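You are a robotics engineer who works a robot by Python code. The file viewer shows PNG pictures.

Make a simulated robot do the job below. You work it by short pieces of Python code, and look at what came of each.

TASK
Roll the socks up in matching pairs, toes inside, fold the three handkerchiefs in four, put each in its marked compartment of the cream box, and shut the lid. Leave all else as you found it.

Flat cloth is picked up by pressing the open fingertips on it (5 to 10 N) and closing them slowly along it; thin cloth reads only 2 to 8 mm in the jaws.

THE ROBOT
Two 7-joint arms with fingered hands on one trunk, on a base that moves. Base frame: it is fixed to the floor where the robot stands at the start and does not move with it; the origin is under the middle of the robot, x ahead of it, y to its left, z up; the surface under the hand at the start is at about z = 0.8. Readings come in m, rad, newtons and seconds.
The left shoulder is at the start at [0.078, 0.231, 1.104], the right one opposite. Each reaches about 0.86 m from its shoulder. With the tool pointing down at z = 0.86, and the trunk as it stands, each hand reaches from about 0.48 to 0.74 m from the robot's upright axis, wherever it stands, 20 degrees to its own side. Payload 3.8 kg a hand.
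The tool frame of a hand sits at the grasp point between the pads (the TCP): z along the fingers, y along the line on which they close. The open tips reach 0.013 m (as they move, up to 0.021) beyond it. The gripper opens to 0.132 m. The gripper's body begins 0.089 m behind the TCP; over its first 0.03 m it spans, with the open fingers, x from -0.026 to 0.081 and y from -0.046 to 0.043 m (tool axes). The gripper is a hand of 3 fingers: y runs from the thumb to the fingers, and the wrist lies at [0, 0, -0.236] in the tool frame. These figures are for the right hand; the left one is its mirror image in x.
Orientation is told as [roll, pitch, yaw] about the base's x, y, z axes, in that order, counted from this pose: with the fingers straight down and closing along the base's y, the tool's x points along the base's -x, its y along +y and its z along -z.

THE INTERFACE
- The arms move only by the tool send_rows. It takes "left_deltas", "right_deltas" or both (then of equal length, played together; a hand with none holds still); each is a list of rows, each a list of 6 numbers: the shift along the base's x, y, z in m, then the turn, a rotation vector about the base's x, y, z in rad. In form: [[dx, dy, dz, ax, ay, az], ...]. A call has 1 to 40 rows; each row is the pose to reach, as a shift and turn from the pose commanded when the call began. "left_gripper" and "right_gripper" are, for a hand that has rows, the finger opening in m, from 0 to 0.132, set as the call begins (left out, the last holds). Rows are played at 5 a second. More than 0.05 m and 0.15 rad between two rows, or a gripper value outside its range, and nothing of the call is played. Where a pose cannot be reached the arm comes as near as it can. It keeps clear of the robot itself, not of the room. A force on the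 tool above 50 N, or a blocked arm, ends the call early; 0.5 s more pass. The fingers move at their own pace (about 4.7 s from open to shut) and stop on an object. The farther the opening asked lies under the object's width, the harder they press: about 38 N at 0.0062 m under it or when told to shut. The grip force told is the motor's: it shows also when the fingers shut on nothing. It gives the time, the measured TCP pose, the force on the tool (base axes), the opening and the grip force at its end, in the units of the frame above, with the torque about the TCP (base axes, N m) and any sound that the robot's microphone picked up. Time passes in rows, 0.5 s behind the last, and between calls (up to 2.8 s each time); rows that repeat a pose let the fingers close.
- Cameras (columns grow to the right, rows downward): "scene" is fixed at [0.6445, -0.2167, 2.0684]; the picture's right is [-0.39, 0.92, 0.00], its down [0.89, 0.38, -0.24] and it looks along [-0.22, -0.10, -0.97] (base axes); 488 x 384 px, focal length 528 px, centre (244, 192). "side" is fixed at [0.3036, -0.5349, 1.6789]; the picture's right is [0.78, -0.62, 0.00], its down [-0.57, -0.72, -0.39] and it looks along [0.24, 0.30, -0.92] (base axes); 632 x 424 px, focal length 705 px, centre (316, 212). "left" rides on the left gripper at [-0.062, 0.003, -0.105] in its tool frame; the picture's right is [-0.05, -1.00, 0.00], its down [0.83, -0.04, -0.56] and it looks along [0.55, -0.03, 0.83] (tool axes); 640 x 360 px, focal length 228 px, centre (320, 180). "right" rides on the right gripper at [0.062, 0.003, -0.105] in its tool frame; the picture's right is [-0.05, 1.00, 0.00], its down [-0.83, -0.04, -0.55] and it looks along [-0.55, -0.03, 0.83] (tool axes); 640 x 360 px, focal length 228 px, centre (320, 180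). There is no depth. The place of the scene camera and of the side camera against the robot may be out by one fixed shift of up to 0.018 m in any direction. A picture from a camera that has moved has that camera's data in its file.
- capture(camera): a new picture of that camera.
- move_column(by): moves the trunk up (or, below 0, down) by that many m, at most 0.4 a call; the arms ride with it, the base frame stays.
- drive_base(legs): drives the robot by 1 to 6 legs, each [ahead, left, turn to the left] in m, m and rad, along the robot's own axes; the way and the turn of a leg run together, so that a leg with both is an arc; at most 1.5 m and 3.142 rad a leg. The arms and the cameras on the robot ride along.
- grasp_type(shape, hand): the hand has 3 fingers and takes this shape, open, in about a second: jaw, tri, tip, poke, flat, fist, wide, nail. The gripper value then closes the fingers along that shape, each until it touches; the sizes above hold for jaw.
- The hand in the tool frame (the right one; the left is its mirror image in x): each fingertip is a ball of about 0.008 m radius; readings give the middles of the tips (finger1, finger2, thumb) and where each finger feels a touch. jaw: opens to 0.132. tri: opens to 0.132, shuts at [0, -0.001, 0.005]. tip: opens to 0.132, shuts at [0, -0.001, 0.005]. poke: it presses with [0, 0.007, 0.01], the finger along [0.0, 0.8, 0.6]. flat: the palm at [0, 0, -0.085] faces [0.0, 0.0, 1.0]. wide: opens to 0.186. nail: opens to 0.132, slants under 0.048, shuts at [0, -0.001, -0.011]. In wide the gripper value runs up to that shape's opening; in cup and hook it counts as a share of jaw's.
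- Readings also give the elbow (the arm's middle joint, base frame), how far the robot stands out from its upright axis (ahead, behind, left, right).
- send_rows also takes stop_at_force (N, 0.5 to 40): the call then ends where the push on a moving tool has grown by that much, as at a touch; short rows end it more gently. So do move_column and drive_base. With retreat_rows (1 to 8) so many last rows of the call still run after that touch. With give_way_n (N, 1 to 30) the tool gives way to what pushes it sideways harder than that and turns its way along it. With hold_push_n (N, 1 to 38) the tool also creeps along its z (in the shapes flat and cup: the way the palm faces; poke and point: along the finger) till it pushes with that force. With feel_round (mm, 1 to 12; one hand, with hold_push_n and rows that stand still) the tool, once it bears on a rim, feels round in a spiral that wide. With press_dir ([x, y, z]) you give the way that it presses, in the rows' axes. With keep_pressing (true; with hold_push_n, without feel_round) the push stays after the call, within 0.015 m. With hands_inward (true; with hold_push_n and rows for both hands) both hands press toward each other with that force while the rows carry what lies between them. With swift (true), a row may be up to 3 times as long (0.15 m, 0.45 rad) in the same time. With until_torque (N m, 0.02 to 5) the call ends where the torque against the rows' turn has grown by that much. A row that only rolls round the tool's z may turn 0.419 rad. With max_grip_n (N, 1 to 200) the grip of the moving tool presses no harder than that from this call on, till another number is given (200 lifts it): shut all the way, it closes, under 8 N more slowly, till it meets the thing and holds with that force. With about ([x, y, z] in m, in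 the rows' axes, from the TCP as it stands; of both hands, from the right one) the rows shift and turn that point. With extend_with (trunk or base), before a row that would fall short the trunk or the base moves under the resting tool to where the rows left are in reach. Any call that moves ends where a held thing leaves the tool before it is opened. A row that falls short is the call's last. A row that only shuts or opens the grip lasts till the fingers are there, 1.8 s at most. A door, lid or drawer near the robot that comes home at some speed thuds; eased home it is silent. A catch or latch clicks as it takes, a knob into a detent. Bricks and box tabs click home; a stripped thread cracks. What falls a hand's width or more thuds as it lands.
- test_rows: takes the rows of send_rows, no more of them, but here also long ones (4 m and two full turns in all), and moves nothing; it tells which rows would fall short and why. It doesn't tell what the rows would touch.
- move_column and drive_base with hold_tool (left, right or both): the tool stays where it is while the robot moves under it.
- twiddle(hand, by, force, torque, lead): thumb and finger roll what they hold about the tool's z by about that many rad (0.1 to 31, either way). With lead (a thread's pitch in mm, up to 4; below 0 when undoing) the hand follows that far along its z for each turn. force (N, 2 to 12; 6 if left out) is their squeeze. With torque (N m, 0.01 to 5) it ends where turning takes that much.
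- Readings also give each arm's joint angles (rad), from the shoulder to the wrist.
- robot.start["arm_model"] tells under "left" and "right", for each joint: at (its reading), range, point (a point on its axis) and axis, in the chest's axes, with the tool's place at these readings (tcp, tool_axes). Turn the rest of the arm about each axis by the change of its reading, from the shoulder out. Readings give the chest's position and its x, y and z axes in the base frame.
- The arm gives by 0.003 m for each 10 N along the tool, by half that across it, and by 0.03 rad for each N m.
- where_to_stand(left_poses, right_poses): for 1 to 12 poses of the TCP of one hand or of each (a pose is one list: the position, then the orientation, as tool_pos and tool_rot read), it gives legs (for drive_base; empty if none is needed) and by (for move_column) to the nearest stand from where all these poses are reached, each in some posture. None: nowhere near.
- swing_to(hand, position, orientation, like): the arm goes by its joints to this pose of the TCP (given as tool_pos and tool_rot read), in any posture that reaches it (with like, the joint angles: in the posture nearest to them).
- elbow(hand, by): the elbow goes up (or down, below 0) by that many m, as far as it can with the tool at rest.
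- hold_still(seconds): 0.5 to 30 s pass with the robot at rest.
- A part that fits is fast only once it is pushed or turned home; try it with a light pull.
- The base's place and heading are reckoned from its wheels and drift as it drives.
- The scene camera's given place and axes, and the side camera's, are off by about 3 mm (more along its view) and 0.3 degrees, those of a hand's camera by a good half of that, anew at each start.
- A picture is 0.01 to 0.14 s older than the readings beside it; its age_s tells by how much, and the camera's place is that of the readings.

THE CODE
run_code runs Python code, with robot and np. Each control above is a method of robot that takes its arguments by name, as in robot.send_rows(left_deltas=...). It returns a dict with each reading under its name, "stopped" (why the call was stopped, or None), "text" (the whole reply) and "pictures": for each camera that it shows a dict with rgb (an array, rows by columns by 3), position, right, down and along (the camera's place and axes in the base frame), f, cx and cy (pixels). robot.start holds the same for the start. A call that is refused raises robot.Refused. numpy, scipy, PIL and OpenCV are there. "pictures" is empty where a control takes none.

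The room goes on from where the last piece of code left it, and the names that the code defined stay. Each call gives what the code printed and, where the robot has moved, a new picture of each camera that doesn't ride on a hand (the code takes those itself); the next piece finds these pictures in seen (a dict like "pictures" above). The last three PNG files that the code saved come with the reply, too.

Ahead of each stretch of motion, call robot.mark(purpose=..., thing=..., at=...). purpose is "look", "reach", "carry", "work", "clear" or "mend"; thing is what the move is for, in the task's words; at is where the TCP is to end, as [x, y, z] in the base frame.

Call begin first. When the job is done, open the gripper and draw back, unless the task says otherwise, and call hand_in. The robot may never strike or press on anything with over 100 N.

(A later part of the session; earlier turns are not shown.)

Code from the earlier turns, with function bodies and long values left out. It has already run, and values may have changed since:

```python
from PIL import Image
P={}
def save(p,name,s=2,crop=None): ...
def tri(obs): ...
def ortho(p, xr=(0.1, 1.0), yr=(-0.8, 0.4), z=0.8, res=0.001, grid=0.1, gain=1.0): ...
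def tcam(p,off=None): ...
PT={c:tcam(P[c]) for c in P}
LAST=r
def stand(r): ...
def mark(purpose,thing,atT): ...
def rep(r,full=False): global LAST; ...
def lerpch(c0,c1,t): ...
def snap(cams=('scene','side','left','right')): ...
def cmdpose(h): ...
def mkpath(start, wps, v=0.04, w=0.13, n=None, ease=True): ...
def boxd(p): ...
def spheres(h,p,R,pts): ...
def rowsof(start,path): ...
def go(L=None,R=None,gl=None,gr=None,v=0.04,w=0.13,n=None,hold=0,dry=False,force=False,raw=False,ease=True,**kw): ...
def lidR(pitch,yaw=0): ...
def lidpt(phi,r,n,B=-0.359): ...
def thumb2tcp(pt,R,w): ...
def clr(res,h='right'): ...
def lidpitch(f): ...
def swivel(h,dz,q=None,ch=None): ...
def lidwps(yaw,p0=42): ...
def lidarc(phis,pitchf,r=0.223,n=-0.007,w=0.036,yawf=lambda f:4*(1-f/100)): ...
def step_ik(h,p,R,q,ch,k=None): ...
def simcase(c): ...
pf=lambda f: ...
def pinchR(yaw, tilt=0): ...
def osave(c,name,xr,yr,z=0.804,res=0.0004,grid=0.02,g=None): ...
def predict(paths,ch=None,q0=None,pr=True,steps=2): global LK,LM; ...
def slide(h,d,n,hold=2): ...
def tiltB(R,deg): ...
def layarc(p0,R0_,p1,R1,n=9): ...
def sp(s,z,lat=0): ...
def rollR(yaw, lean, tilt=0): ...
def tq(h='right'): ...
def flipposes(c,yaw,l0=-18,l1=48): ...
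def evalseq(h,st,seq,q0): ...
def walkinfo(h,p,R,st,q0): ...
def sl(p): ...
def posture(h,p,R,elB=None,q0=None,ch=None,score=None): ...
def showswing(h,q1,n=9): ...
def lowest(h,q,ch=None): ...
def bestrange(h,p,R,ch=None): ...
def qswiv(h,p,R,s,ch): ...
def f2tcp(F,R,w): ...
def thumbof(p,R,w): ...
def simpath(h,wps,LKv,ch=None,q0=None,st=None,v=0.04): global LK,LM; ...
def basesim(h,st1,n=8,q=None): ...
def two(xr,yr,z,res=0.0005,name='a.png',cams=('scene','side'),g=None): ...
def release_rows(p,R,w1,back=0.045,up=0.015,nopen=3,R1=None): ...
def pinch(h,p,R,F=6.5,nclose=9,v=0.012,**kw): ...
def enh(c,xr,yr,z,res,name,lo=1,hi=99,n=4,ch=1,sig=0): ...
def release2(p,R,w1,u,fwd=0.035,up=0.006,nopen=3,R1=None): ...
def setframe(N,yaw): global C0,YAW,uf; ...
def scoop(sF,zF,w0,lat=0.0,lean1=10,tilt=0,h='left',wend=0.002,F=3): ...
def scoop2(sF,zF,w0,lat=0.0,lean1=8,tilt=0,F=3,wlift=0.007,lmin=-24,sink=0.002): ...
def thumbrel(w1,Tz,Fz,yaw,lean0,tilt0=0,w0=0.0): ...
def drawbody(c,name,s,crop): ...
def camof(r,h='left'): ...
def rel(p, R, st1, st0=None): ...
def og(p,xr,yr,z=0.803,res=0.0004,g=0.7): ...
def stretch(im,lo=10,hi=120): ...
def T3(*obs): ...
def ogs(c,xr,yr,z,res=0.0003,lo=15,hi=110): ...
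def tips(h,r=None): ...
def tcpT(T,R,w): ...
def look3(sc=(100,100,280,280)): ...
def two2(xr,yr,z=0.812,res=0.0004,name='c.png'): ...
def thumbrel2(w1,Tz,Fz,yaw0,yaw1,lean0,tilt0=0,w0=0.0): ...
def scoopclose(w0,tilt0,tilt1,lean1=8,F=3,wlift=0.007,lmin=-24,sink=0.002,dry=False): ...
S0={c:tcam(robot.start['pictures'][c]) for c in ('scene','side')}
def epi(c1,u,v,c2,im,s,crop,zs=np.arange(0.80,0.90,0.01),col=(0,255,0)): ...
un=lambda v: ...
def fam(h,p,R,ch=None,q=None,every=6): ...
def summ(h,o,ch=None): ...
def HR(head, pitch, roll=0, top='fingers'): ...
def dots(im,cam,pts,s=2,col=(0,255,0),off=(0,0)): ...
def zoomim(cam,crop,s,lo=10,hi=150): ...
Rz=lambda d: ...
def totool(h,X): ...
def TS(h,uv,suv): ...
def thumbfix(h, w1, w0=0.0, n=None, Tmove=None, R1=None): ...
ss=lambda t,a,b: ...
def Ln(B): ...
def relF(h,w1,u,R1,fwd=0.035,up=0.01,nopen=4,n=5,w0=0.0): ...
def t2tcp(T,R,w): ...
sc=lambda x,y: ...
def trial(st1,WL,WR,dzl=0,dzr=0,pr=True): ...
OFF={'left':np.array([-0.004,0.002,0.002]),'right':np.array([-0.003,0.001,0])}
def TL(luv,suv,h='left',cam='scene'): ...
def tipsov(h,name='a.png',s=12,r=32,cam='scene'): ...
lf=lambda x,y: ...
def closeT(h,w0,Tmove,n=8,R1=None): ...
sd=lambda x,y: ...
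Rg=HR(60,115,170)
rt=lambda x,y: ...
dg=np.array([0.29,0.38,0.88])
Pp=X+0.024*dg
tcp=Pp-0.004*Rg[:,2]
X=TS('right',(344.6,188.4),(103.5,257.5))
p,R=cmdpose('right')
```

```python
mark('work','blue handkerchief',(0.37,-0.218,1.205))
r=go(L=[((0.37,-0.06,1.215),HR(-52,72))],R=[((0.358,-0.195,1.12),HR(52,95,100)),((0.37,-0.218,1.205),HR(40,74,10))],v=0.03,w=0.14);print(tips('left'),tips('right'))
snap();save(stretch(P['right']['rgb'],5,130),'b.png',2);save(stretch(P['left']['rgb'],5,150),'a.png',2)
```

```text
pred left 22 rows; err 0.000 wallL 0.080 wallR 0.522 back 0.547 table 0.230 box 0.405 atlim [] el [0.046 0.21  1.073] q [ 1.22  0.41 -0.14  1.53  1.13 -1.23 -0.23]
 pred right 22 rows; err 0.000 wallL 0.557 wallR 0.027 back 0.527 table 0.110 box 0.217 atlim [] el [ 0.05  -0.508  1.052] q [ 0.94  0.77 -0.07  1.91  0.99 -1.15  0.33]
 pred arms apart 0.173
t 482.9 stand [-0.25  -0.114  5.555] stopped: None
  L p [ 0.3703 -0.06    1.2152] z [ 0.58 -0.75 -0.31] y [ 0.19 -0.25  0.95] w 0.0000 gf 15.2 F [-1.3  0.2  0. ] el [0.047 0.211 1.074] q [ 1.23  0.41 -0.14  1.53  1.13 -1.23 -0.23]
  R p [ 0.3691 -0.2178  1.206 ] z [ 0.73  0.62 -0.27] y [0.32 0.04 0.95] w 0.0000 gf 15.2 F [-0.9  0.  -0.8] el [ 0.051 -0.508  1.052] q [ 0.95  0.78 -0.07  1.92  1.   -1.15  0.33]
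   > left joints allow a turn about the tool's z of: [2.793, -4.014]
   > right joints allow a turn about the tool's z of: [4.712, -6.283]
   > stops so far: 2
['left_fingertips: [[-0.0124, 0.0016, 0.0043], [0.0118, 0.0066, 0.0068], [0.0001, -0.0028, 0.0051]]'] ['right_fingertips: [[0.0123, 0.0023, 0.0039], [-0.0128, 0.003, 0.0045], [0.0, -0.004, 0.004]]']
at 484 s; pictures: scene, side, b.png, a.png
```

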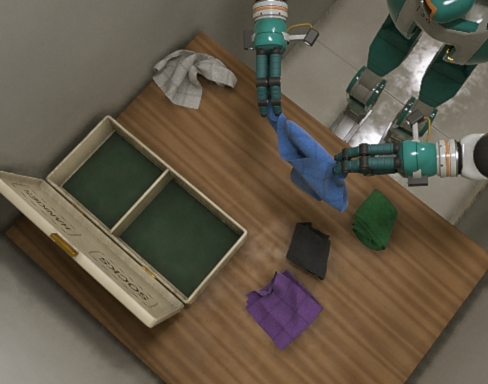

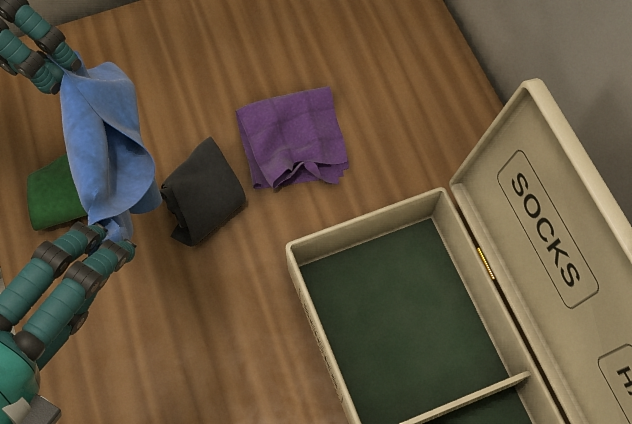

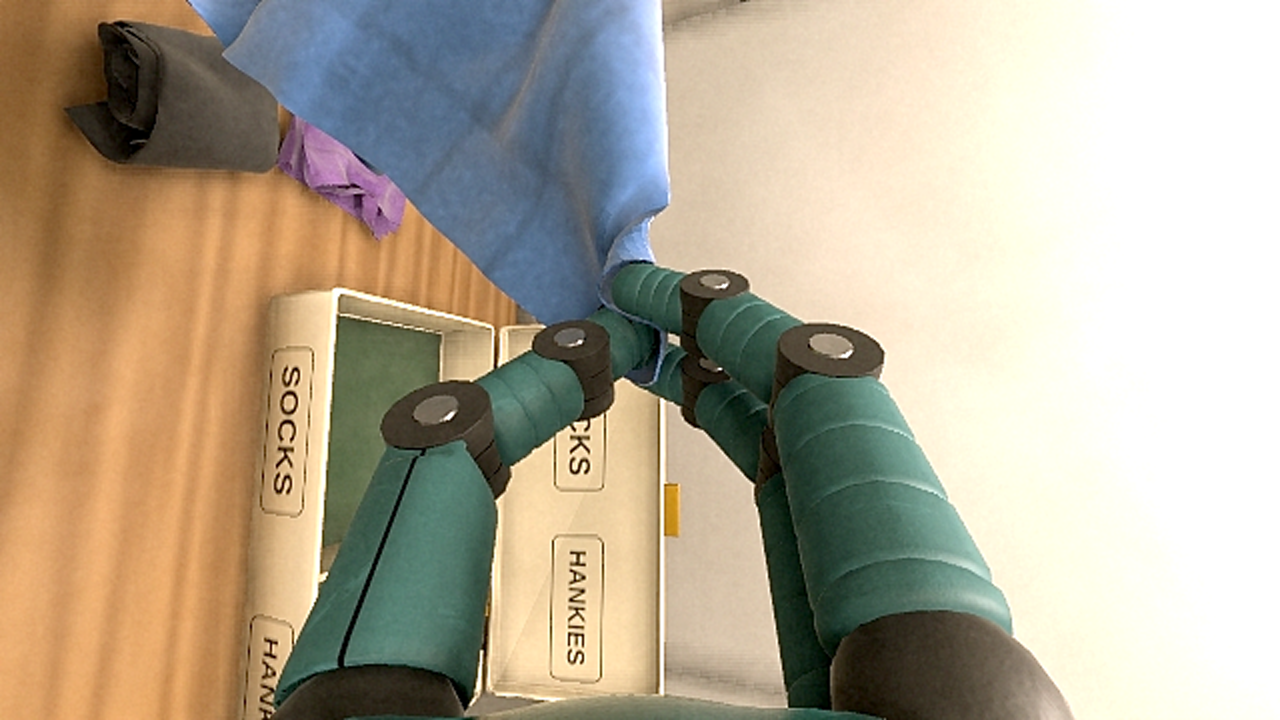

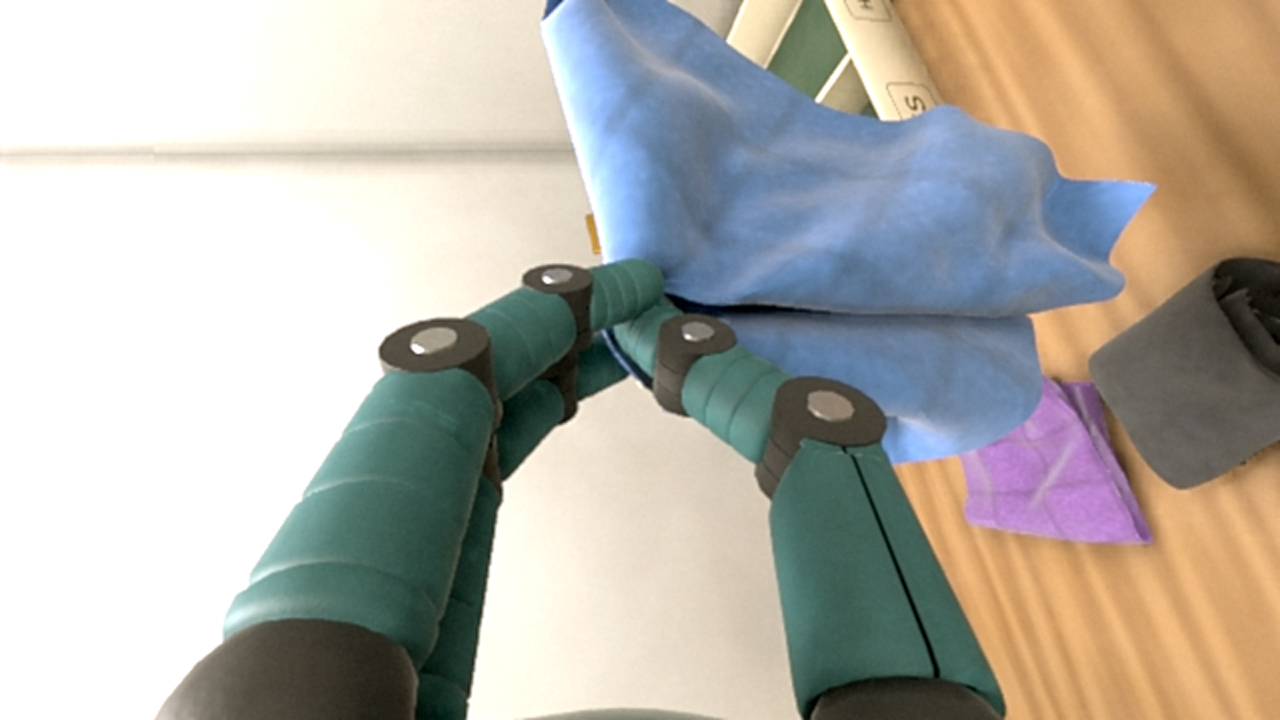

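```python
mark('work','blue handkerchief',(0.37,-0.005,1.215))
r=go(L=[((0.37,-0.008,1.212),HR(-54,72))],v=0.006,stop_at_force=3.0);print(tips('left'),tips('right'))
snap();save(stretch(P['side']['rgb'],15,130),'b.png',4,(0,0,220,290));save(stretch(P['left']['rgb'],5,150),'a.png',2)
```

```text
pred left 10 rows; err 0.000 wallL 0.053 wallR 0.569 back 0.544 table 0.231 box 0.406 atlim [] el [0.037 0.237 1.072] q [ 1.19  0.48 -0.06  1.49  1.26 -1.28 -0.36]
t 486.0 stand [-0.25  -0.114  5.555] stopped: stopped in row 8 (left hand): the force on the tool changed by as much as was asked; the commanded pose now lies on the row's line, as far along as the tool got
  L p [ 0.3697 -0.0258  1.213 ] z [ 0.56 -0.76 -0.31] y [ 0.19 -0.25  0.95] w 0.0000 gf 15.0 F [-1.2  0.4  0.1] el [0.041 0.229 1.073] q [ 1.2   0.46 -0.09  1.51  1.22 -1.26 -0.31]
  R p [ 0.3689 -0.2174  1.2058] z [ 0.73  0.62 -0.27] y [0.32 0.04 0.95] w 0.0000 gf 14.6 F [-0.9 -0.2 -0.7] el [ 0.051 -0.508  1.051] q [ 0.94  0.78 -0.07  1.92  1.   -1.15  0.33]
   > left joints allow a turn about the tool's z of: [2.618, -4.887]
   > stops so far: 2
['left_fingertips: [[-0.0124, 0.0016, 0.0043], [0.0124, 0.0056, 0.0055], [-0.0009, -0.0014, 0.0044]]'] ['right_fingertips: [[0.0123, 0.0023, 0.0039], [-0.0128, 0.003, 0.0045], [0.0005, -0.0028, 0.0042]]']
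at 487 s; pictures: scene, side, b.png, a.png
```

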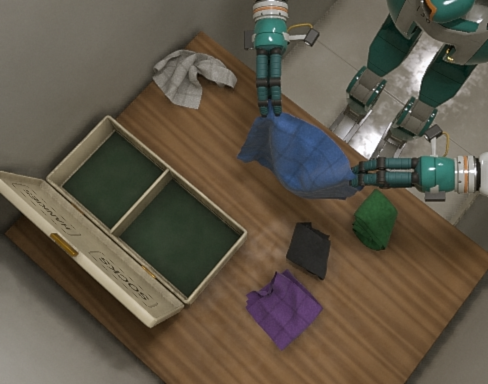

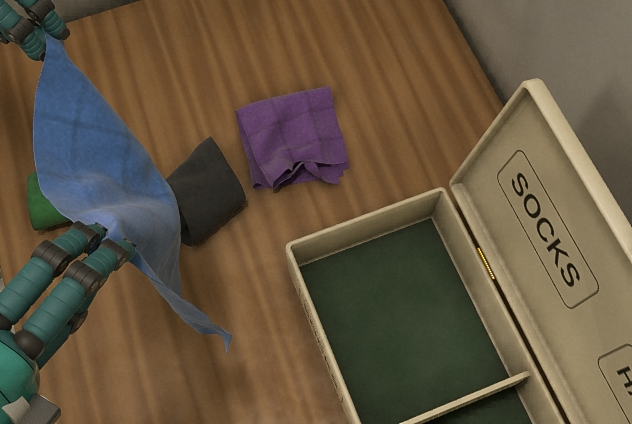

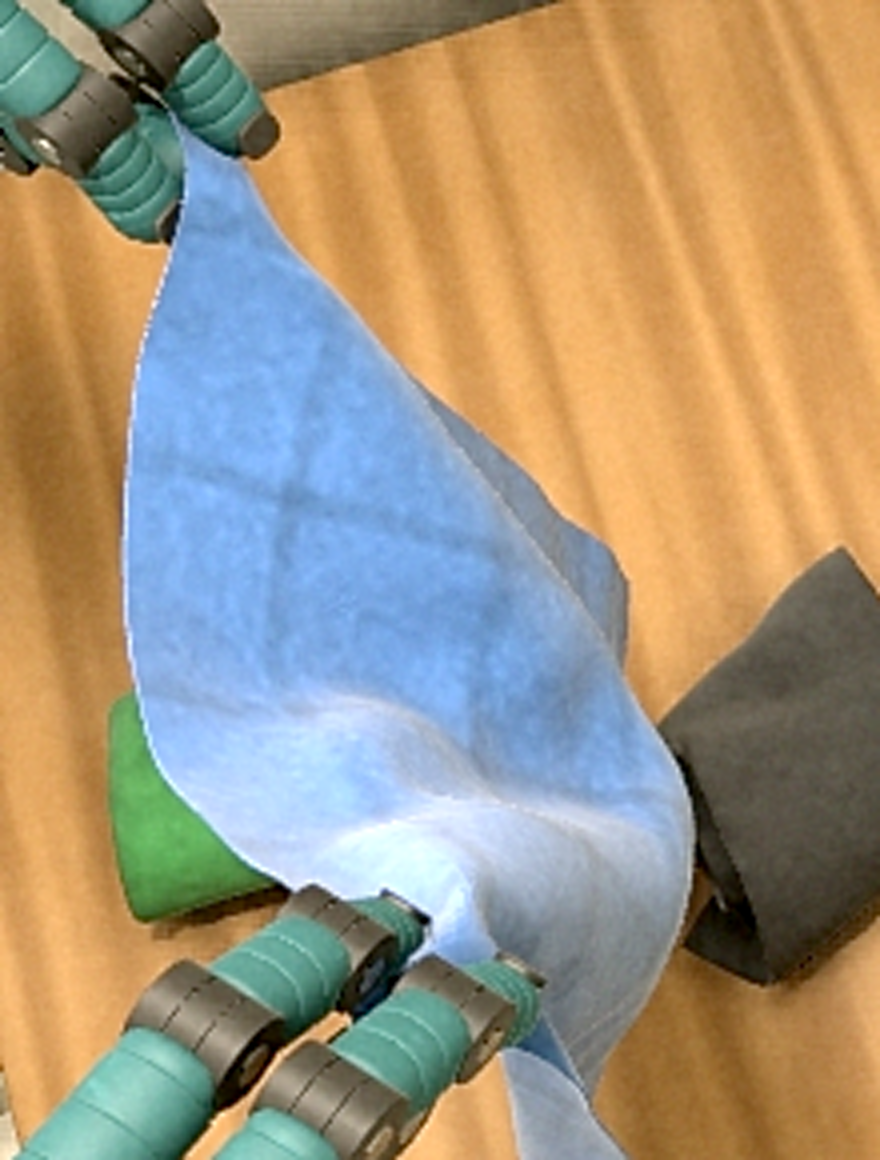

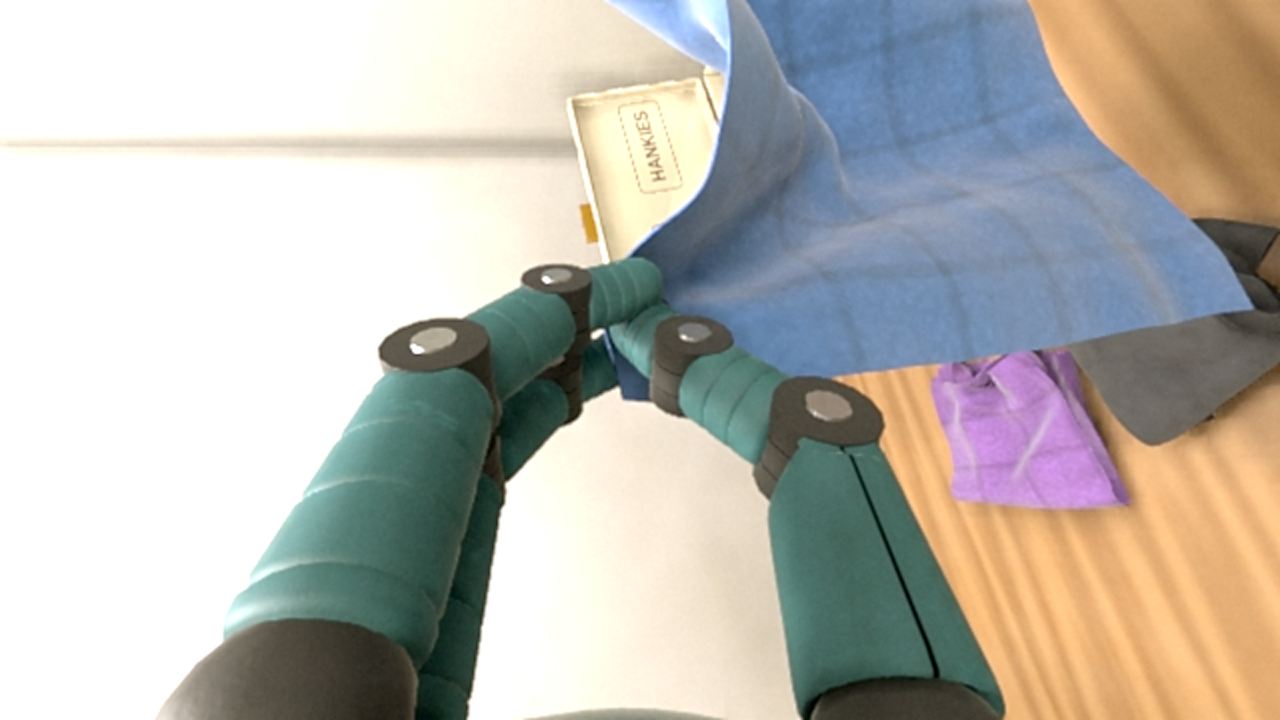

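```python
WL=[((0.30,-0.10,1.10),HR(-55,62)),((0.275,-0.11,1.045),HR(-55,58)),((0.36,-0.11,0.99),HR(-48,58)),((0.455,-0.11,0.945),HR(-42,58)),((0.42,-0.11,0.89),HR(-52,48)),((0.36,-0.11,0.828),HR(-65,36))]
WR=[((0.30,-0.325,1.10),HR(30,62)),((0.275,-0.335,1.045),HR(28,58)),((0.36,-0.335,0.99),HR(30,55)),((0.455,-0.335,0.945),HR(35,52)),((0.42,-0.335,0.89),HR(38,45)),((0.36,-0.335,0.828),HR(40,36))]
st1=stand(LAST)
for dzr in (-0.03,-0.05,-0.07): trial(st1,WL,WR,0,dzr)
snap();save(stretch(P['scene']['rgb'],10,150),'a.png',5,(200,70,400,240));save(stretch(P['right']['rgb'],5,130),'b.png',2)
```

```text
l dz 0 sw0 27 True err 0.0001 elB 0.137..0.225 sw 38 q2min 0.18 q4 0.89..1.87 q6 -1.30..-0.87 q7 -0.71..-0.08 qend [ 1.12  0.19 -0.53  0.91  1.04 -1.16 -0.71] tb 0.068 box 0.148
  r dz -0.03 sw0 25 False err 0.0002 elB -0.544..-0.473 sw 41 q2min 0.61 q4 1.33..2.26 q6 -1.44..-1.15 q7 -0.41..0.19 qend [ 0.6   0.64 -0.13  1.5   0.91 -1.26 -0.35] tb 0.068 box 0.132
  l dz 0 sw0 27 True err 0.0001 elB 0.137..0.225 sw 38 q2min 0.18 q4 0.89..1.87 q6 -1.30..-0.87 q7 -0.71..-0.08 qend [ 1.12  0.19 -0.53  0.91  1.04 -1.16 -0.71] tb 0.068 box 0.148
  r dz -0.05 sw0 6 True err 0.0001 elB -0.462..-0.398 sw 22 q2min 0.35 q4 1.33..2.26 q6 -1.68..-1.30 q7 -0.55..0.01 qend [ 0.59  0.43  0.11  1.5   0.71 -1.43 -0.52] tb 0.068 box 0.132
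  l dz 0 sw0 27 True err 0.0001 elB 0.137..0.225 sw 38 q2min 0.18 q4 0.89..1.87 q6 -1.30..-0.87 q7 -0.71..-0.08 qend [ 1.12  0.19 -0.53  0.91  1.04 -1.16 -0.71] tb 0.068 box 0.148
  r dz -0.07 sw0 2 True err 0.0001 elB -0.441..-0.379 sw 17 q2min 0.29 q4 1.33..2.27 q6 -1.74..-1.34 q7 -0.59..-0.04 qend [ 0.6   0.38  0.17  1.5   0.66 -1.47 -0.56] tb 0.068 box 0.132
at 490 s; pictures: a.png, b.png
```

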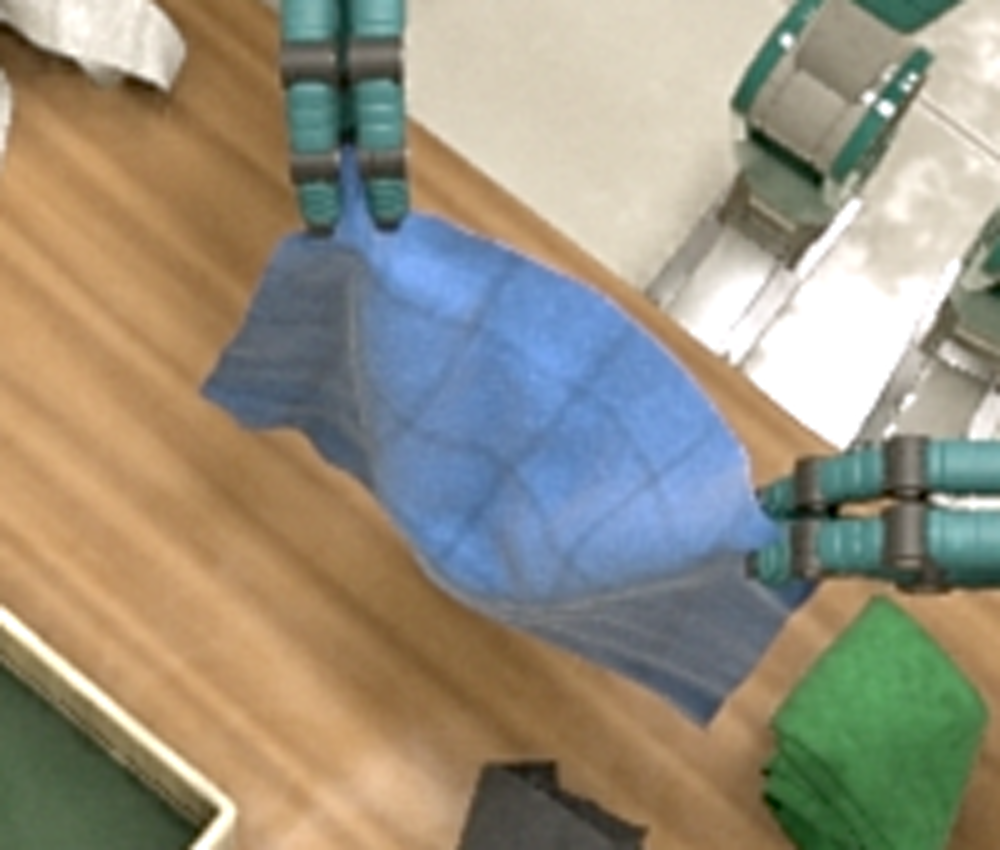

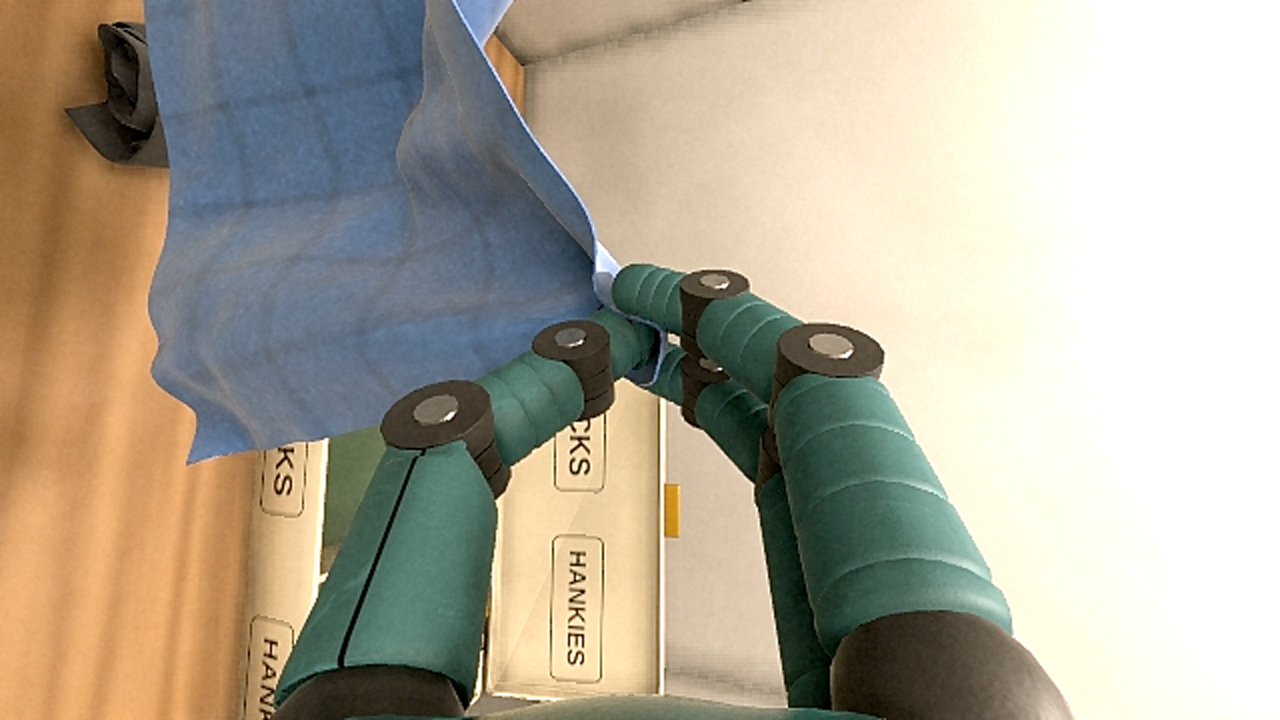

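```python
mark('carry','blue handkerchief',(0.275,-0.335,1.09))
r=robot.elbow(hand='right',by=-0.055);rep(r);print(lowest('right',np.array(LAST['right_joint angles'])))
r=go(L=[((0.275,-0.108,1.09),HR(-58,55))],R=[((0.275,-0.334,1.09),HR(36,55))],v=0.02,hold=2);print(tips('left'),tips('right'))
snap();save(stretch(P['scene']['rgb'],10,150),'a.png',5,(170,20,370,200))
Image.fromarray(np.vstack([stretch(P['left']['rgb'],5,140),stretch(P['right']['rgb'],5,140)])).save('c.png')
```

```text
t 491.2 stand [-0.25  -0.114  5.555] stopped: None
  L p [ 0.3699 -0.0253  1.2132] z [ 0.56 -0.76 -0.31] y [ 0.19 -0.25  0.95] w 0.0000 gf 14.9 F [-1.2  0.4  0.3] el [0.041 0.229 1.073] q [ 1.2   0.46 -0.09  1.51  1.23 -1.26 -0.32]
  R p [ 0.3693 -0.2174  1.2058] z [ 0.73  0.62 -0.27] y [0.32 0.04 0.95] w 0.0000 gf 15.0 F [-0.9 -0.1 -0.7] el [ 0.067 -0.382  1.002] q [ 0.99  0.32  0.28  1.92  0.76 -1.53  0.  ]
   > stops so far: 2
5.576327063489377
 pred left 13 rows; err 0.000 wallL 0.062 wallR 0.517 back 0.548 table 0.200 box 0.364 atlim [] el [0.02  0.216 1.023] q [ 1.07  0.4  -0.33  1.82  1.06 -1.41 -0.06]
 pred right 13 rows; err 0.000 wallL 0.578 wallR 0.061 back 0.569 table 0.152 box 0.366 atlim [] el [-0.005 -0.474  0.955] q [ 0.67  0.51  0.41  2.18  0.94 -1.84 -0.1 ]
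 pred arms apart 0.212
   alt right elbow B range -0.502 -0.387 end [-0.015 -0.502  0.964] ok True
t 494.0 stand [-0.25  -0.114  5.555] stopped: None
  L p [ 0.2743 -0.1074  1.089 ] z [ 0.43 -0.7  -0.57] y [ 0.31 -0.49  0.82] w 0.0000 gf 14.2 F [-1.1  0.1 -0.4] el [0.02  0.217 1.023] q [ 1.06  0.4  -0.34  1.82  1.06 -1.41 -0.06]
  R p [ 0.2747 -0.3337  1.0903] z [ 0.66  0.48 -0.57] y [0.47 0.33 0.82] w 0.0000 gf 14.8 F [-1.   0.1 -0.6] el [-0.017 -0.506  0.965] q [ 0.63  0.62  0.35  2.18  1.01 -1.73 -0.02]
   > left_mean force: [-0.77, 0.22, -0.2]
   > right_mean force: [-0.82, 0.43, -0.75]
   > left joints allow a turn about the tool's z of: [3.142, -3.665]
   > right joints allow a turn about the tool's z of: [3.142, -3.316]
   > stops so far: 2
['left_fingertips: [[-0.0124, 0.0016, 0.0043], [0.0121, 0.0066, 0.0063], [-0.0009, -0.0014, 0.0044]]'] ['right_fingertips: [[0.0123, 0.0023, 0.0039], [-0.0119, 0.0027, 0.0053], [-0.0004, -0.0038, 0.0028]]']
at 495 s; pictures: scene, side, a.png, c.png
```

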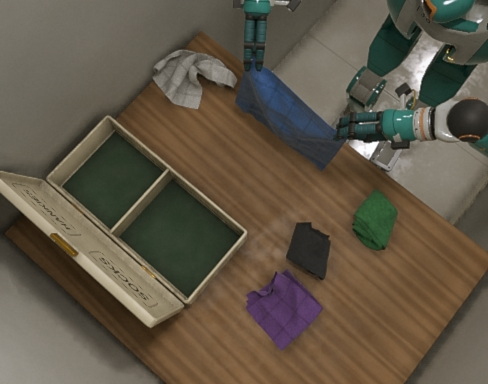

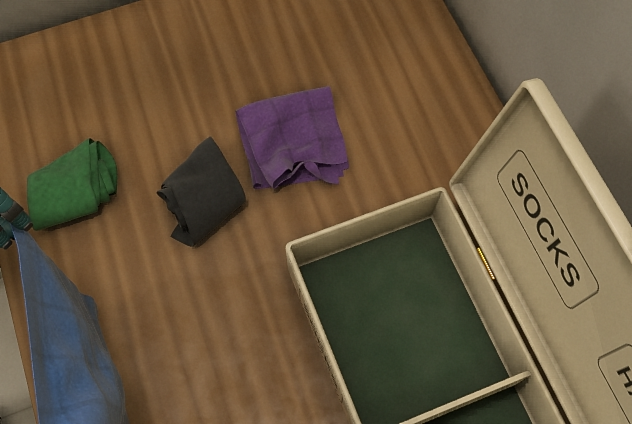

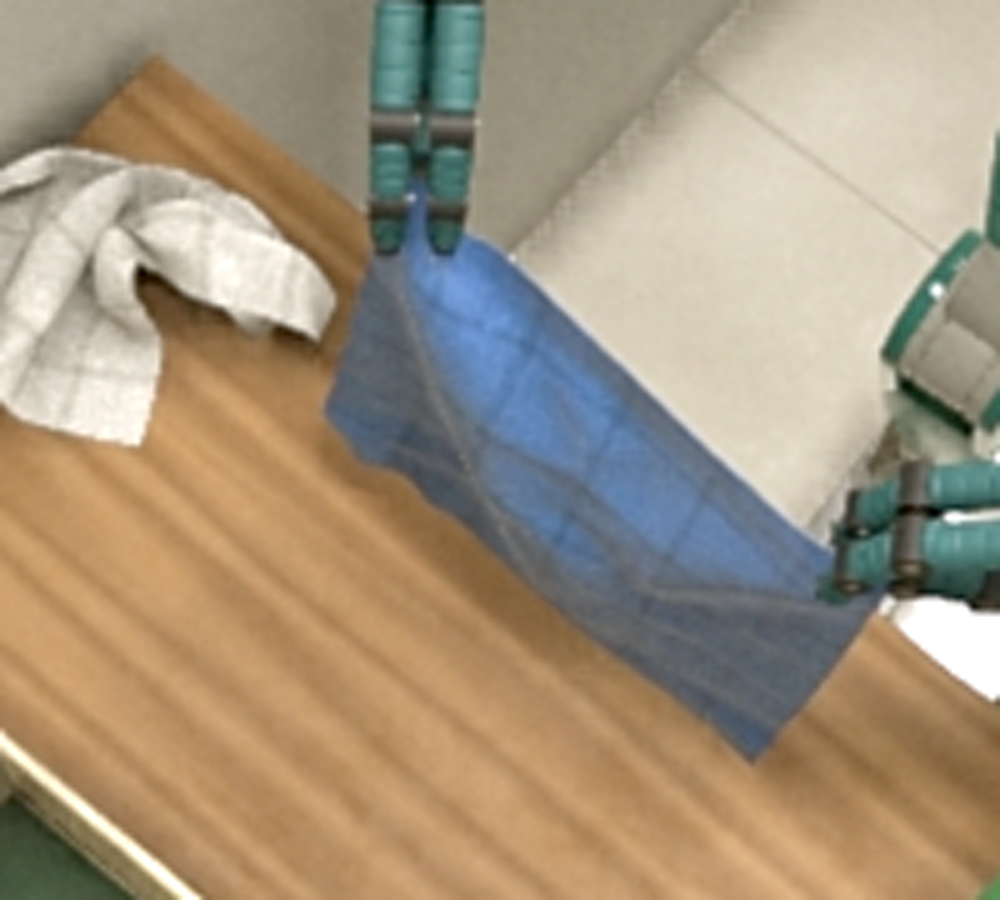

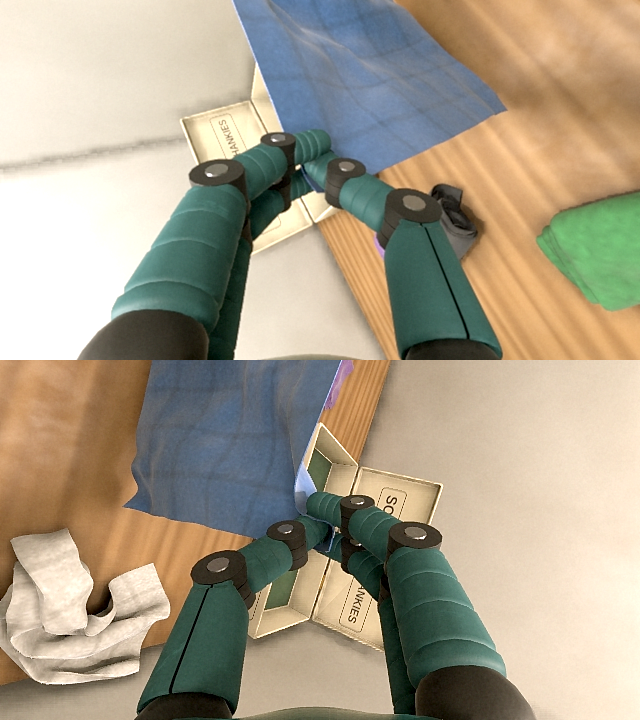

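```python
PW1=dict(PT['right'])
WL=[((0.298,-0.108,1.043),HR(-56,56)),((0.35,-0.108,1.003),HR(-50,57)),((0.41,-0.108,0.968),HR(-45,58)),((0.455,-0.108,0.945),HR(-43,58))]
WR=[((0.298,-0.335,1.043),HR(33,56)),((0.35,-0.335,1.003),HR(33,56)),((0.41,-0.335,0.968),HR(34,55)),((0.455,-0.335,0.945),HR(36,53))]
mark('work','blue handkerchief',WR[-1][0])
r=go(L=WL,R=WR,v=0.018)
snap();two((0.26,0.56),(-0.44,-0.02),0.803,0.0006,'a.png',g=0.7)
Image.fromarray(np.vstack([stretch(P['left']['rgb'],5,140),stretch(P['right']['rgb'],5,140)])).save('c.png')
```

```text
pred left 15 rows; err 0.000 wallL 0.073 wallR 0.491 back 0.466 table 0.154 box 0.156 atlim [] el [0.035 0.142 1.026] q [ 1.14  0.19 -0.39  0.98  0.91 -0.84 -0.4 ]
 pred right 15 rows; err 0.000 wallL 0.668 wallR 0.030 back 0.469 table 0.159 box 0.137 atlim [] el [ 0.025 -0.454  0.975] q [ 0.79  0.5   0.16  1.35  0.86 -1.24 -0.52]
 pred arms apart 0.198
t 498.2 stand [-0.25  -0.114  5.555] stopped: None
  L p [ 0.4546 -0.1084  0.9453] z [ 0.62 -0.58 -0.53] y [ 0.39 -0.36  0.85] w 0.0000 gf 15.0 F [-0.3 -0.8  0.4] el [0.035 0.143 1.025] q [ 1.14  0.19 -0.4   0.99  0.92 -0.84 -0.4 ]
  R p [ 0.4553 -0.335   0.9444] z [ 0.65  0.47 -0.6 ] y [0.49 0.36 0.8 ] w 0.0000 gf 15.4 F [-0.6  0.7 -0.6] el [ 0.025 -0.457  0.975] q [ 0.79  0.51  0.15  1.34  0.87 -1.23 -0.52]
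   > left joints allow a turn about the tool's z of: [2.793, -4.014]
   > right joints allow a turn about the tool's z of: [4.887, -2.618]
   > stops so far: 2
at 499 s; pictures: scene, side, a.png, c.png
```

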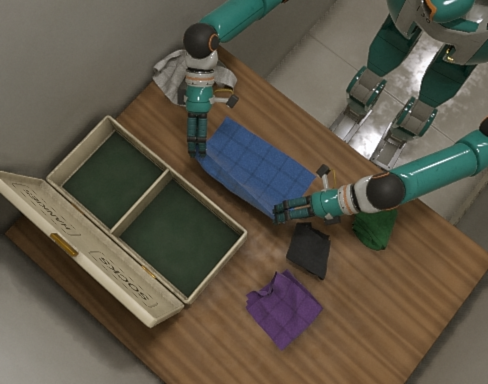

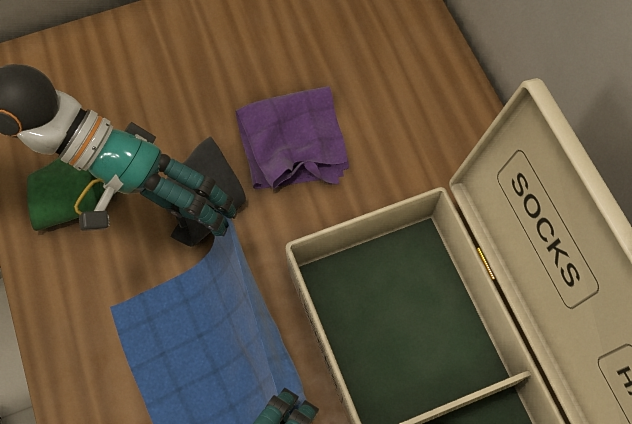

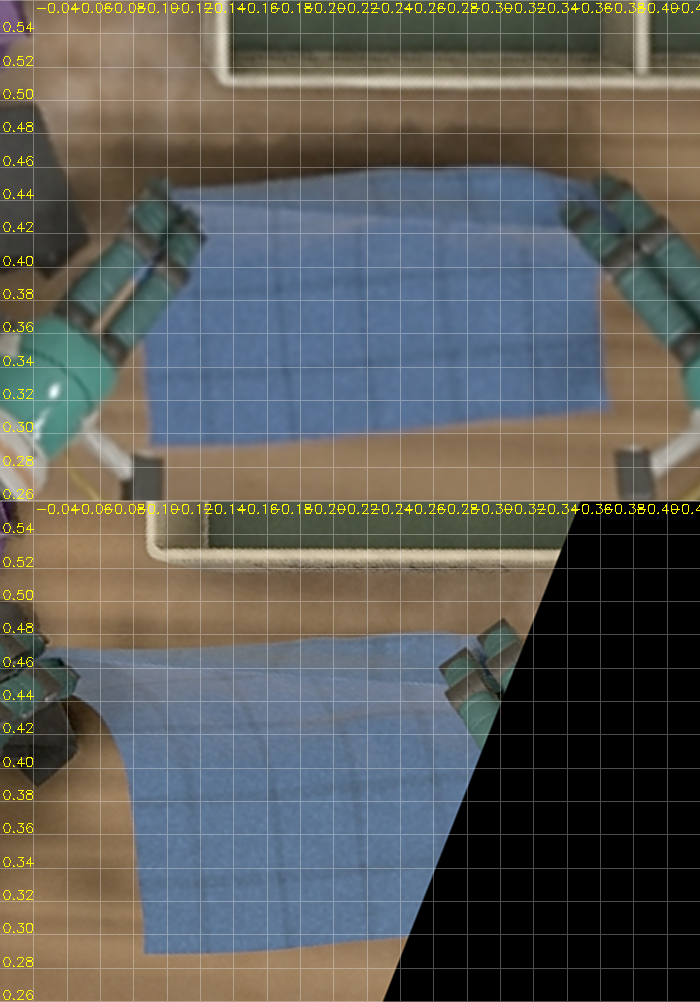

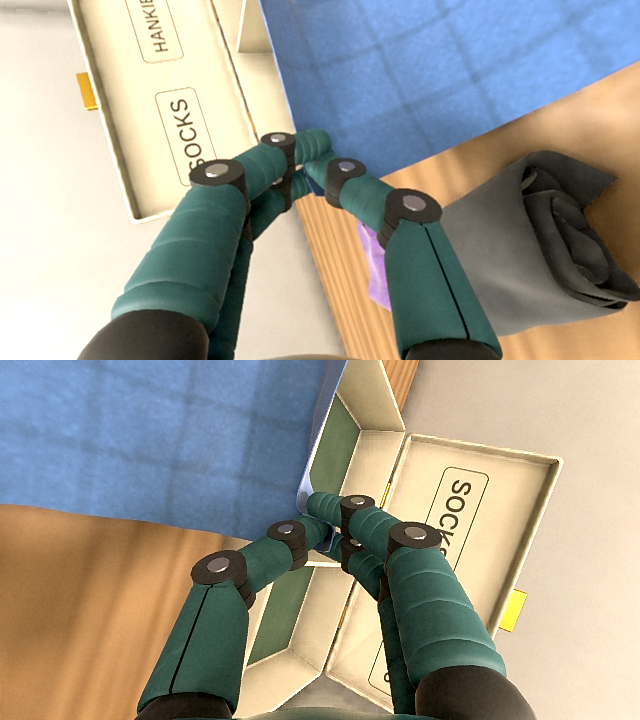

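```python
save(stretch(PW1['rgb'],10,150),'a.png',6,(0,150,190,340))
s0=S0['scene'];save(stretch(s0['rgb'],20,170),'b.png',11,(145,35,245,120))
Image.fromarray(ortho(tcam(s0) if 'tcam' in globals() else s0,xr=(0.17,0.42),yr=(-0.62,-0.34),z=0.825,res=0.0003,grid=0.02)).save('c.png')
```

```text
at 499 s; pictures: a.png, b.png, c.png
```

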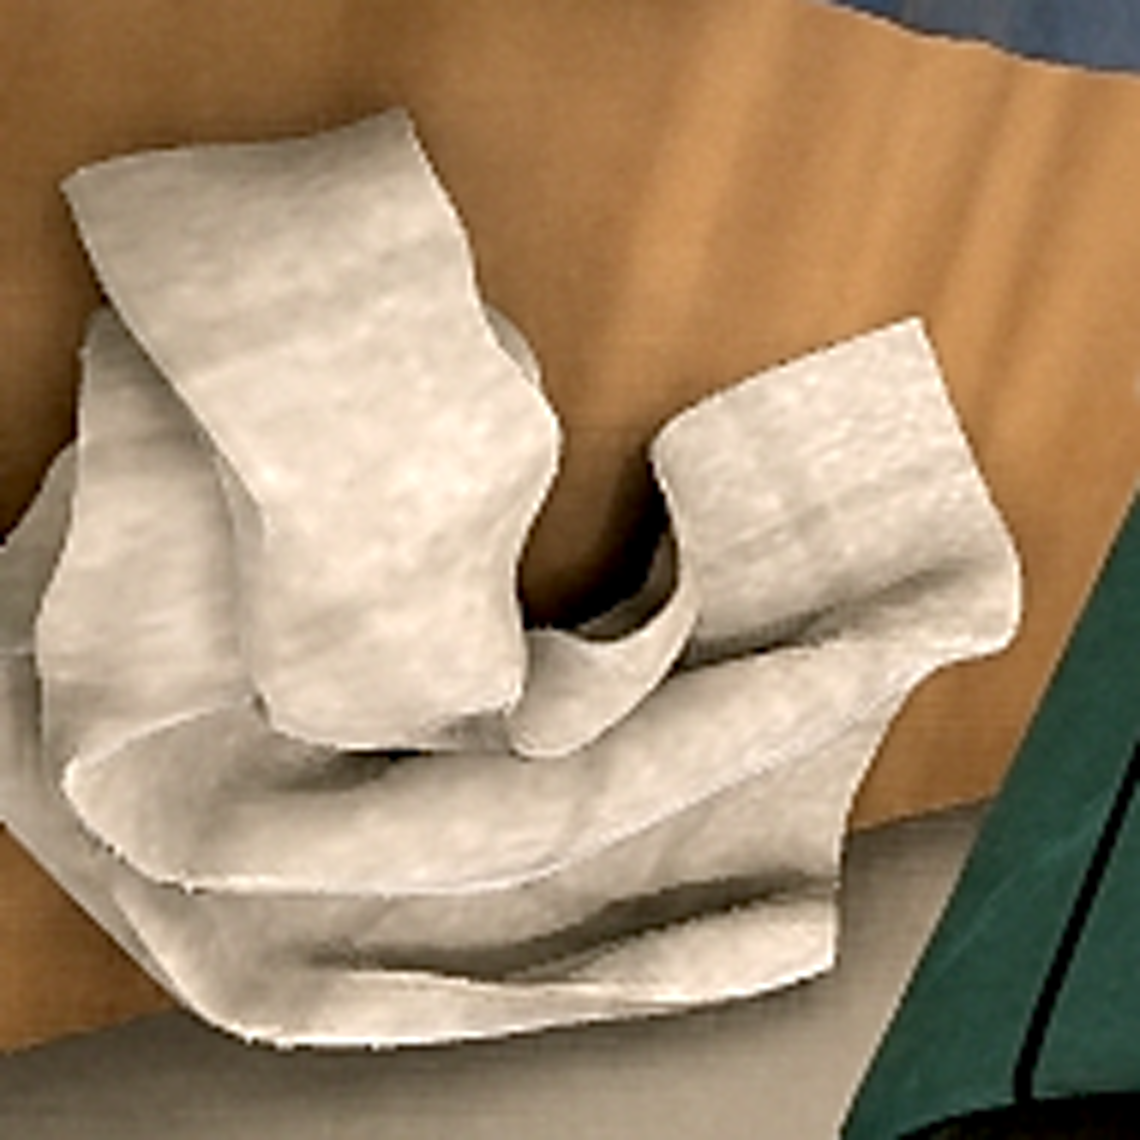

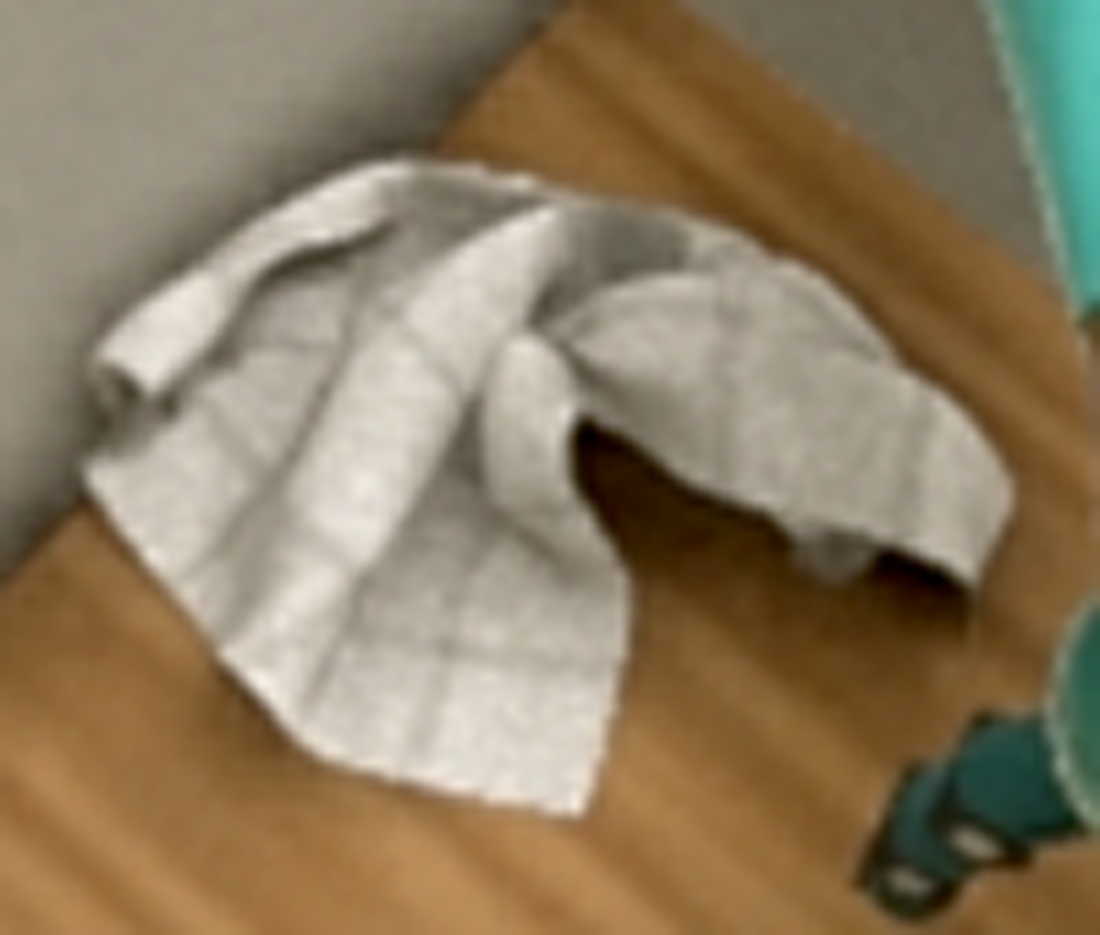

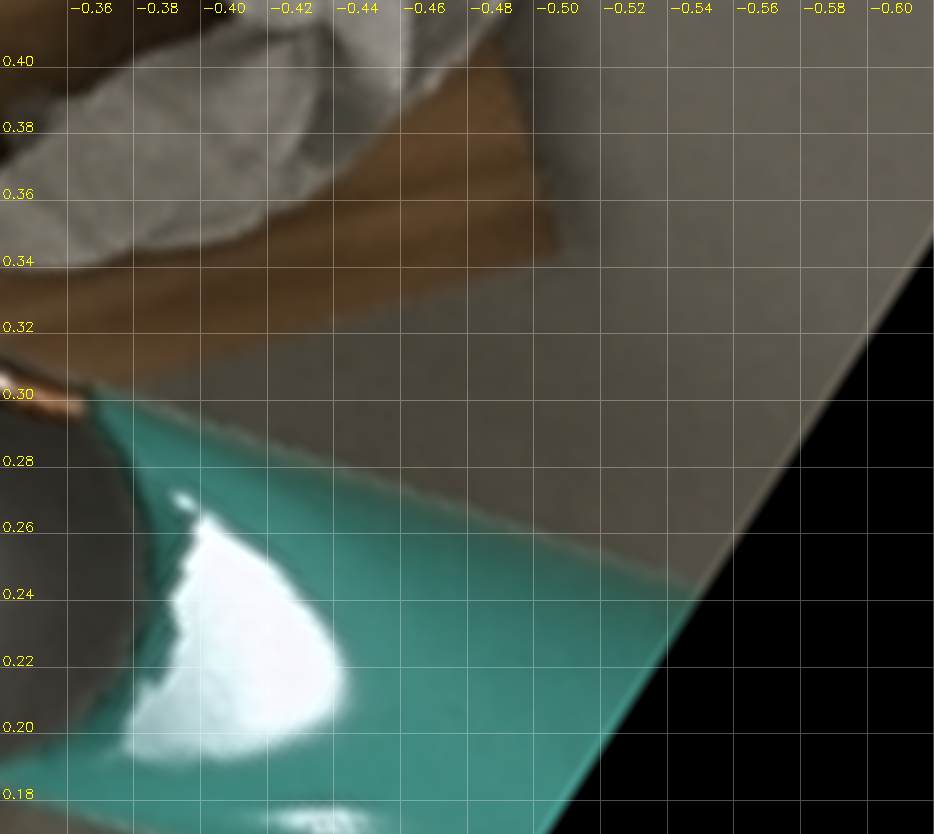

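```python
s=dict(S0['scene']);s['position']=np.array(s['position'])+OFF['right']
a=lambda x,y:(x/6-0.42,150+y/6-0.42);b=lambda x,y:(145+x/11-0.45,35+y/11-0.45)
for nm,u,v in [('W1',(920,320),(585,815)),('W2',(405,108),(972,590)),('W3',(62,187),(1015,490)),('W1hem',(652,450),(632,580)),('W1hemb',(1020,610),(310,755)),('crest',(65,785),(555,205)),('hook',(540,755),(520,335)),('wall',(835,965),(92,365)),('bump',(558,435),(690,480))]:
    X,e=tri([(PW1,*a(*u)),(s,*b(*v))]);print(nm,X.round(4),e)
```

```text
W1 [ 0.3412 -0.4576  0.7934] [array([-0. ,  0.4]), array([0.2, 0.2])]
W2 [ 0.2448 -0.4161  0.8119] [array([0.2, 3.4]), array([1.1, 0.8])]
W3 [ 0.2124 -0.4351  0.7937] [array([ 0. , -0.5]), array([-0.1, -0.1])]
W1hem [ 0.2924 -0.4841  0.8041] [array([-0.2,  1. ]), array([0.3, 0.4])]
W1hemb [ 0.3732 -0.5205  0.811 ] [array([ 1.4, -6. ]), array([-2. , -2.9])]
crest [ 0.2266 -0.5634  0.7809] [array([-5.1, 10. ]), array([1.9, 3.4])]
hook [ 0.2743 -0.5304  0.8401] [array([-0.8,  2. ]), array([0.4, 0.7])]
wall [ 0.341  -0.6068  0.8305] [array([-0.3,  0.8]), array([0.2, 0.4])]
bump [ 0.2714 -0.4775  0.8234] [array([-1. ,  5.9]), array([1.8, 2. ])]
at 499 s; pictures: none, as the robot has not moved
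```

```python
WL=[((0.415,-0.118,0.918),HR(-50,54)),((0.36,-0.126,0.882),HR(-58,50)),((0.311,-0.131,0.843),HR(-64,46))]
WR=[((0.43,-0.344,0.918),HR(38,52)),((0.382,-0.352,0.882),HR(40,50)),((0.337,-0.357,0.843),HR(42,48))]
mark('work','blue handkerchief',WR[-1][0])
r=go(L=WL,R=WR,v=0.017,w=0.07)
snap();two((0.24,0.52),(-0.44,-0.02),0.806,0.0005,'a.png',g=0.7)
Image.fromarray(np.vstack([stretch(P['left']['rgb'],5,140),stretch(P['right']['rgb'],5,140)])).save('c.png')
```

```text
pred left 12 rows; err 0.000 wallL 0.111 wallR 0.491 back 0.471 table 0.070 box 0.157 atlim [] el [-0.014  0.179  0.965] q [ 0.9   0.26 -0.55  1.32  1.02 -1.09 -0.55]
 pred right 12 rows; err 0.000 wallL 0.675 wallR 0.047 back 0.473 table 0.068 box 0.136 atlim [] el [-0.079 -0.488  0.913] q [ 0.41  0.5   0.17  1.64  0.95 -1.27 -0.62]
 pred arms apart 0.201
t 501.5 stand [-0.25  -0.114  5.555] stopped: None
  L p [ 0.3107 -0.1308  0.8431] z [ 0.32 -0.65 -0.69] y [ 0.31 -0.62  0.72] w 0.0000 gf 15.2 F [-0.9  0.2 -0.5] el [-0.015  0.18   0.964] q [ 0.9   0.26 -0.55  1.32  1.02 -1.09 -0.55]
  R p [ 0.337  -0.3571  0.8434] z [ 0.56  0.5  -0.67] y [0.5  0.45 0.74] w 0.0000 gf 14.4 F [-0.6  0.1 -0.4] el [-0.08  -0.487  0.913] q [ 0.41  0.49  0.18  1.64  0.95 -1.27 -0.62]
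   > left joints allow a turn about the tool's z of: [2.618, -3.665]
   > right joints allow a turn about the tool's z of: [5.236, -2.618]
   > stops so far: 2
at 502 s; pictures: scene, side, a.png, c.png
```

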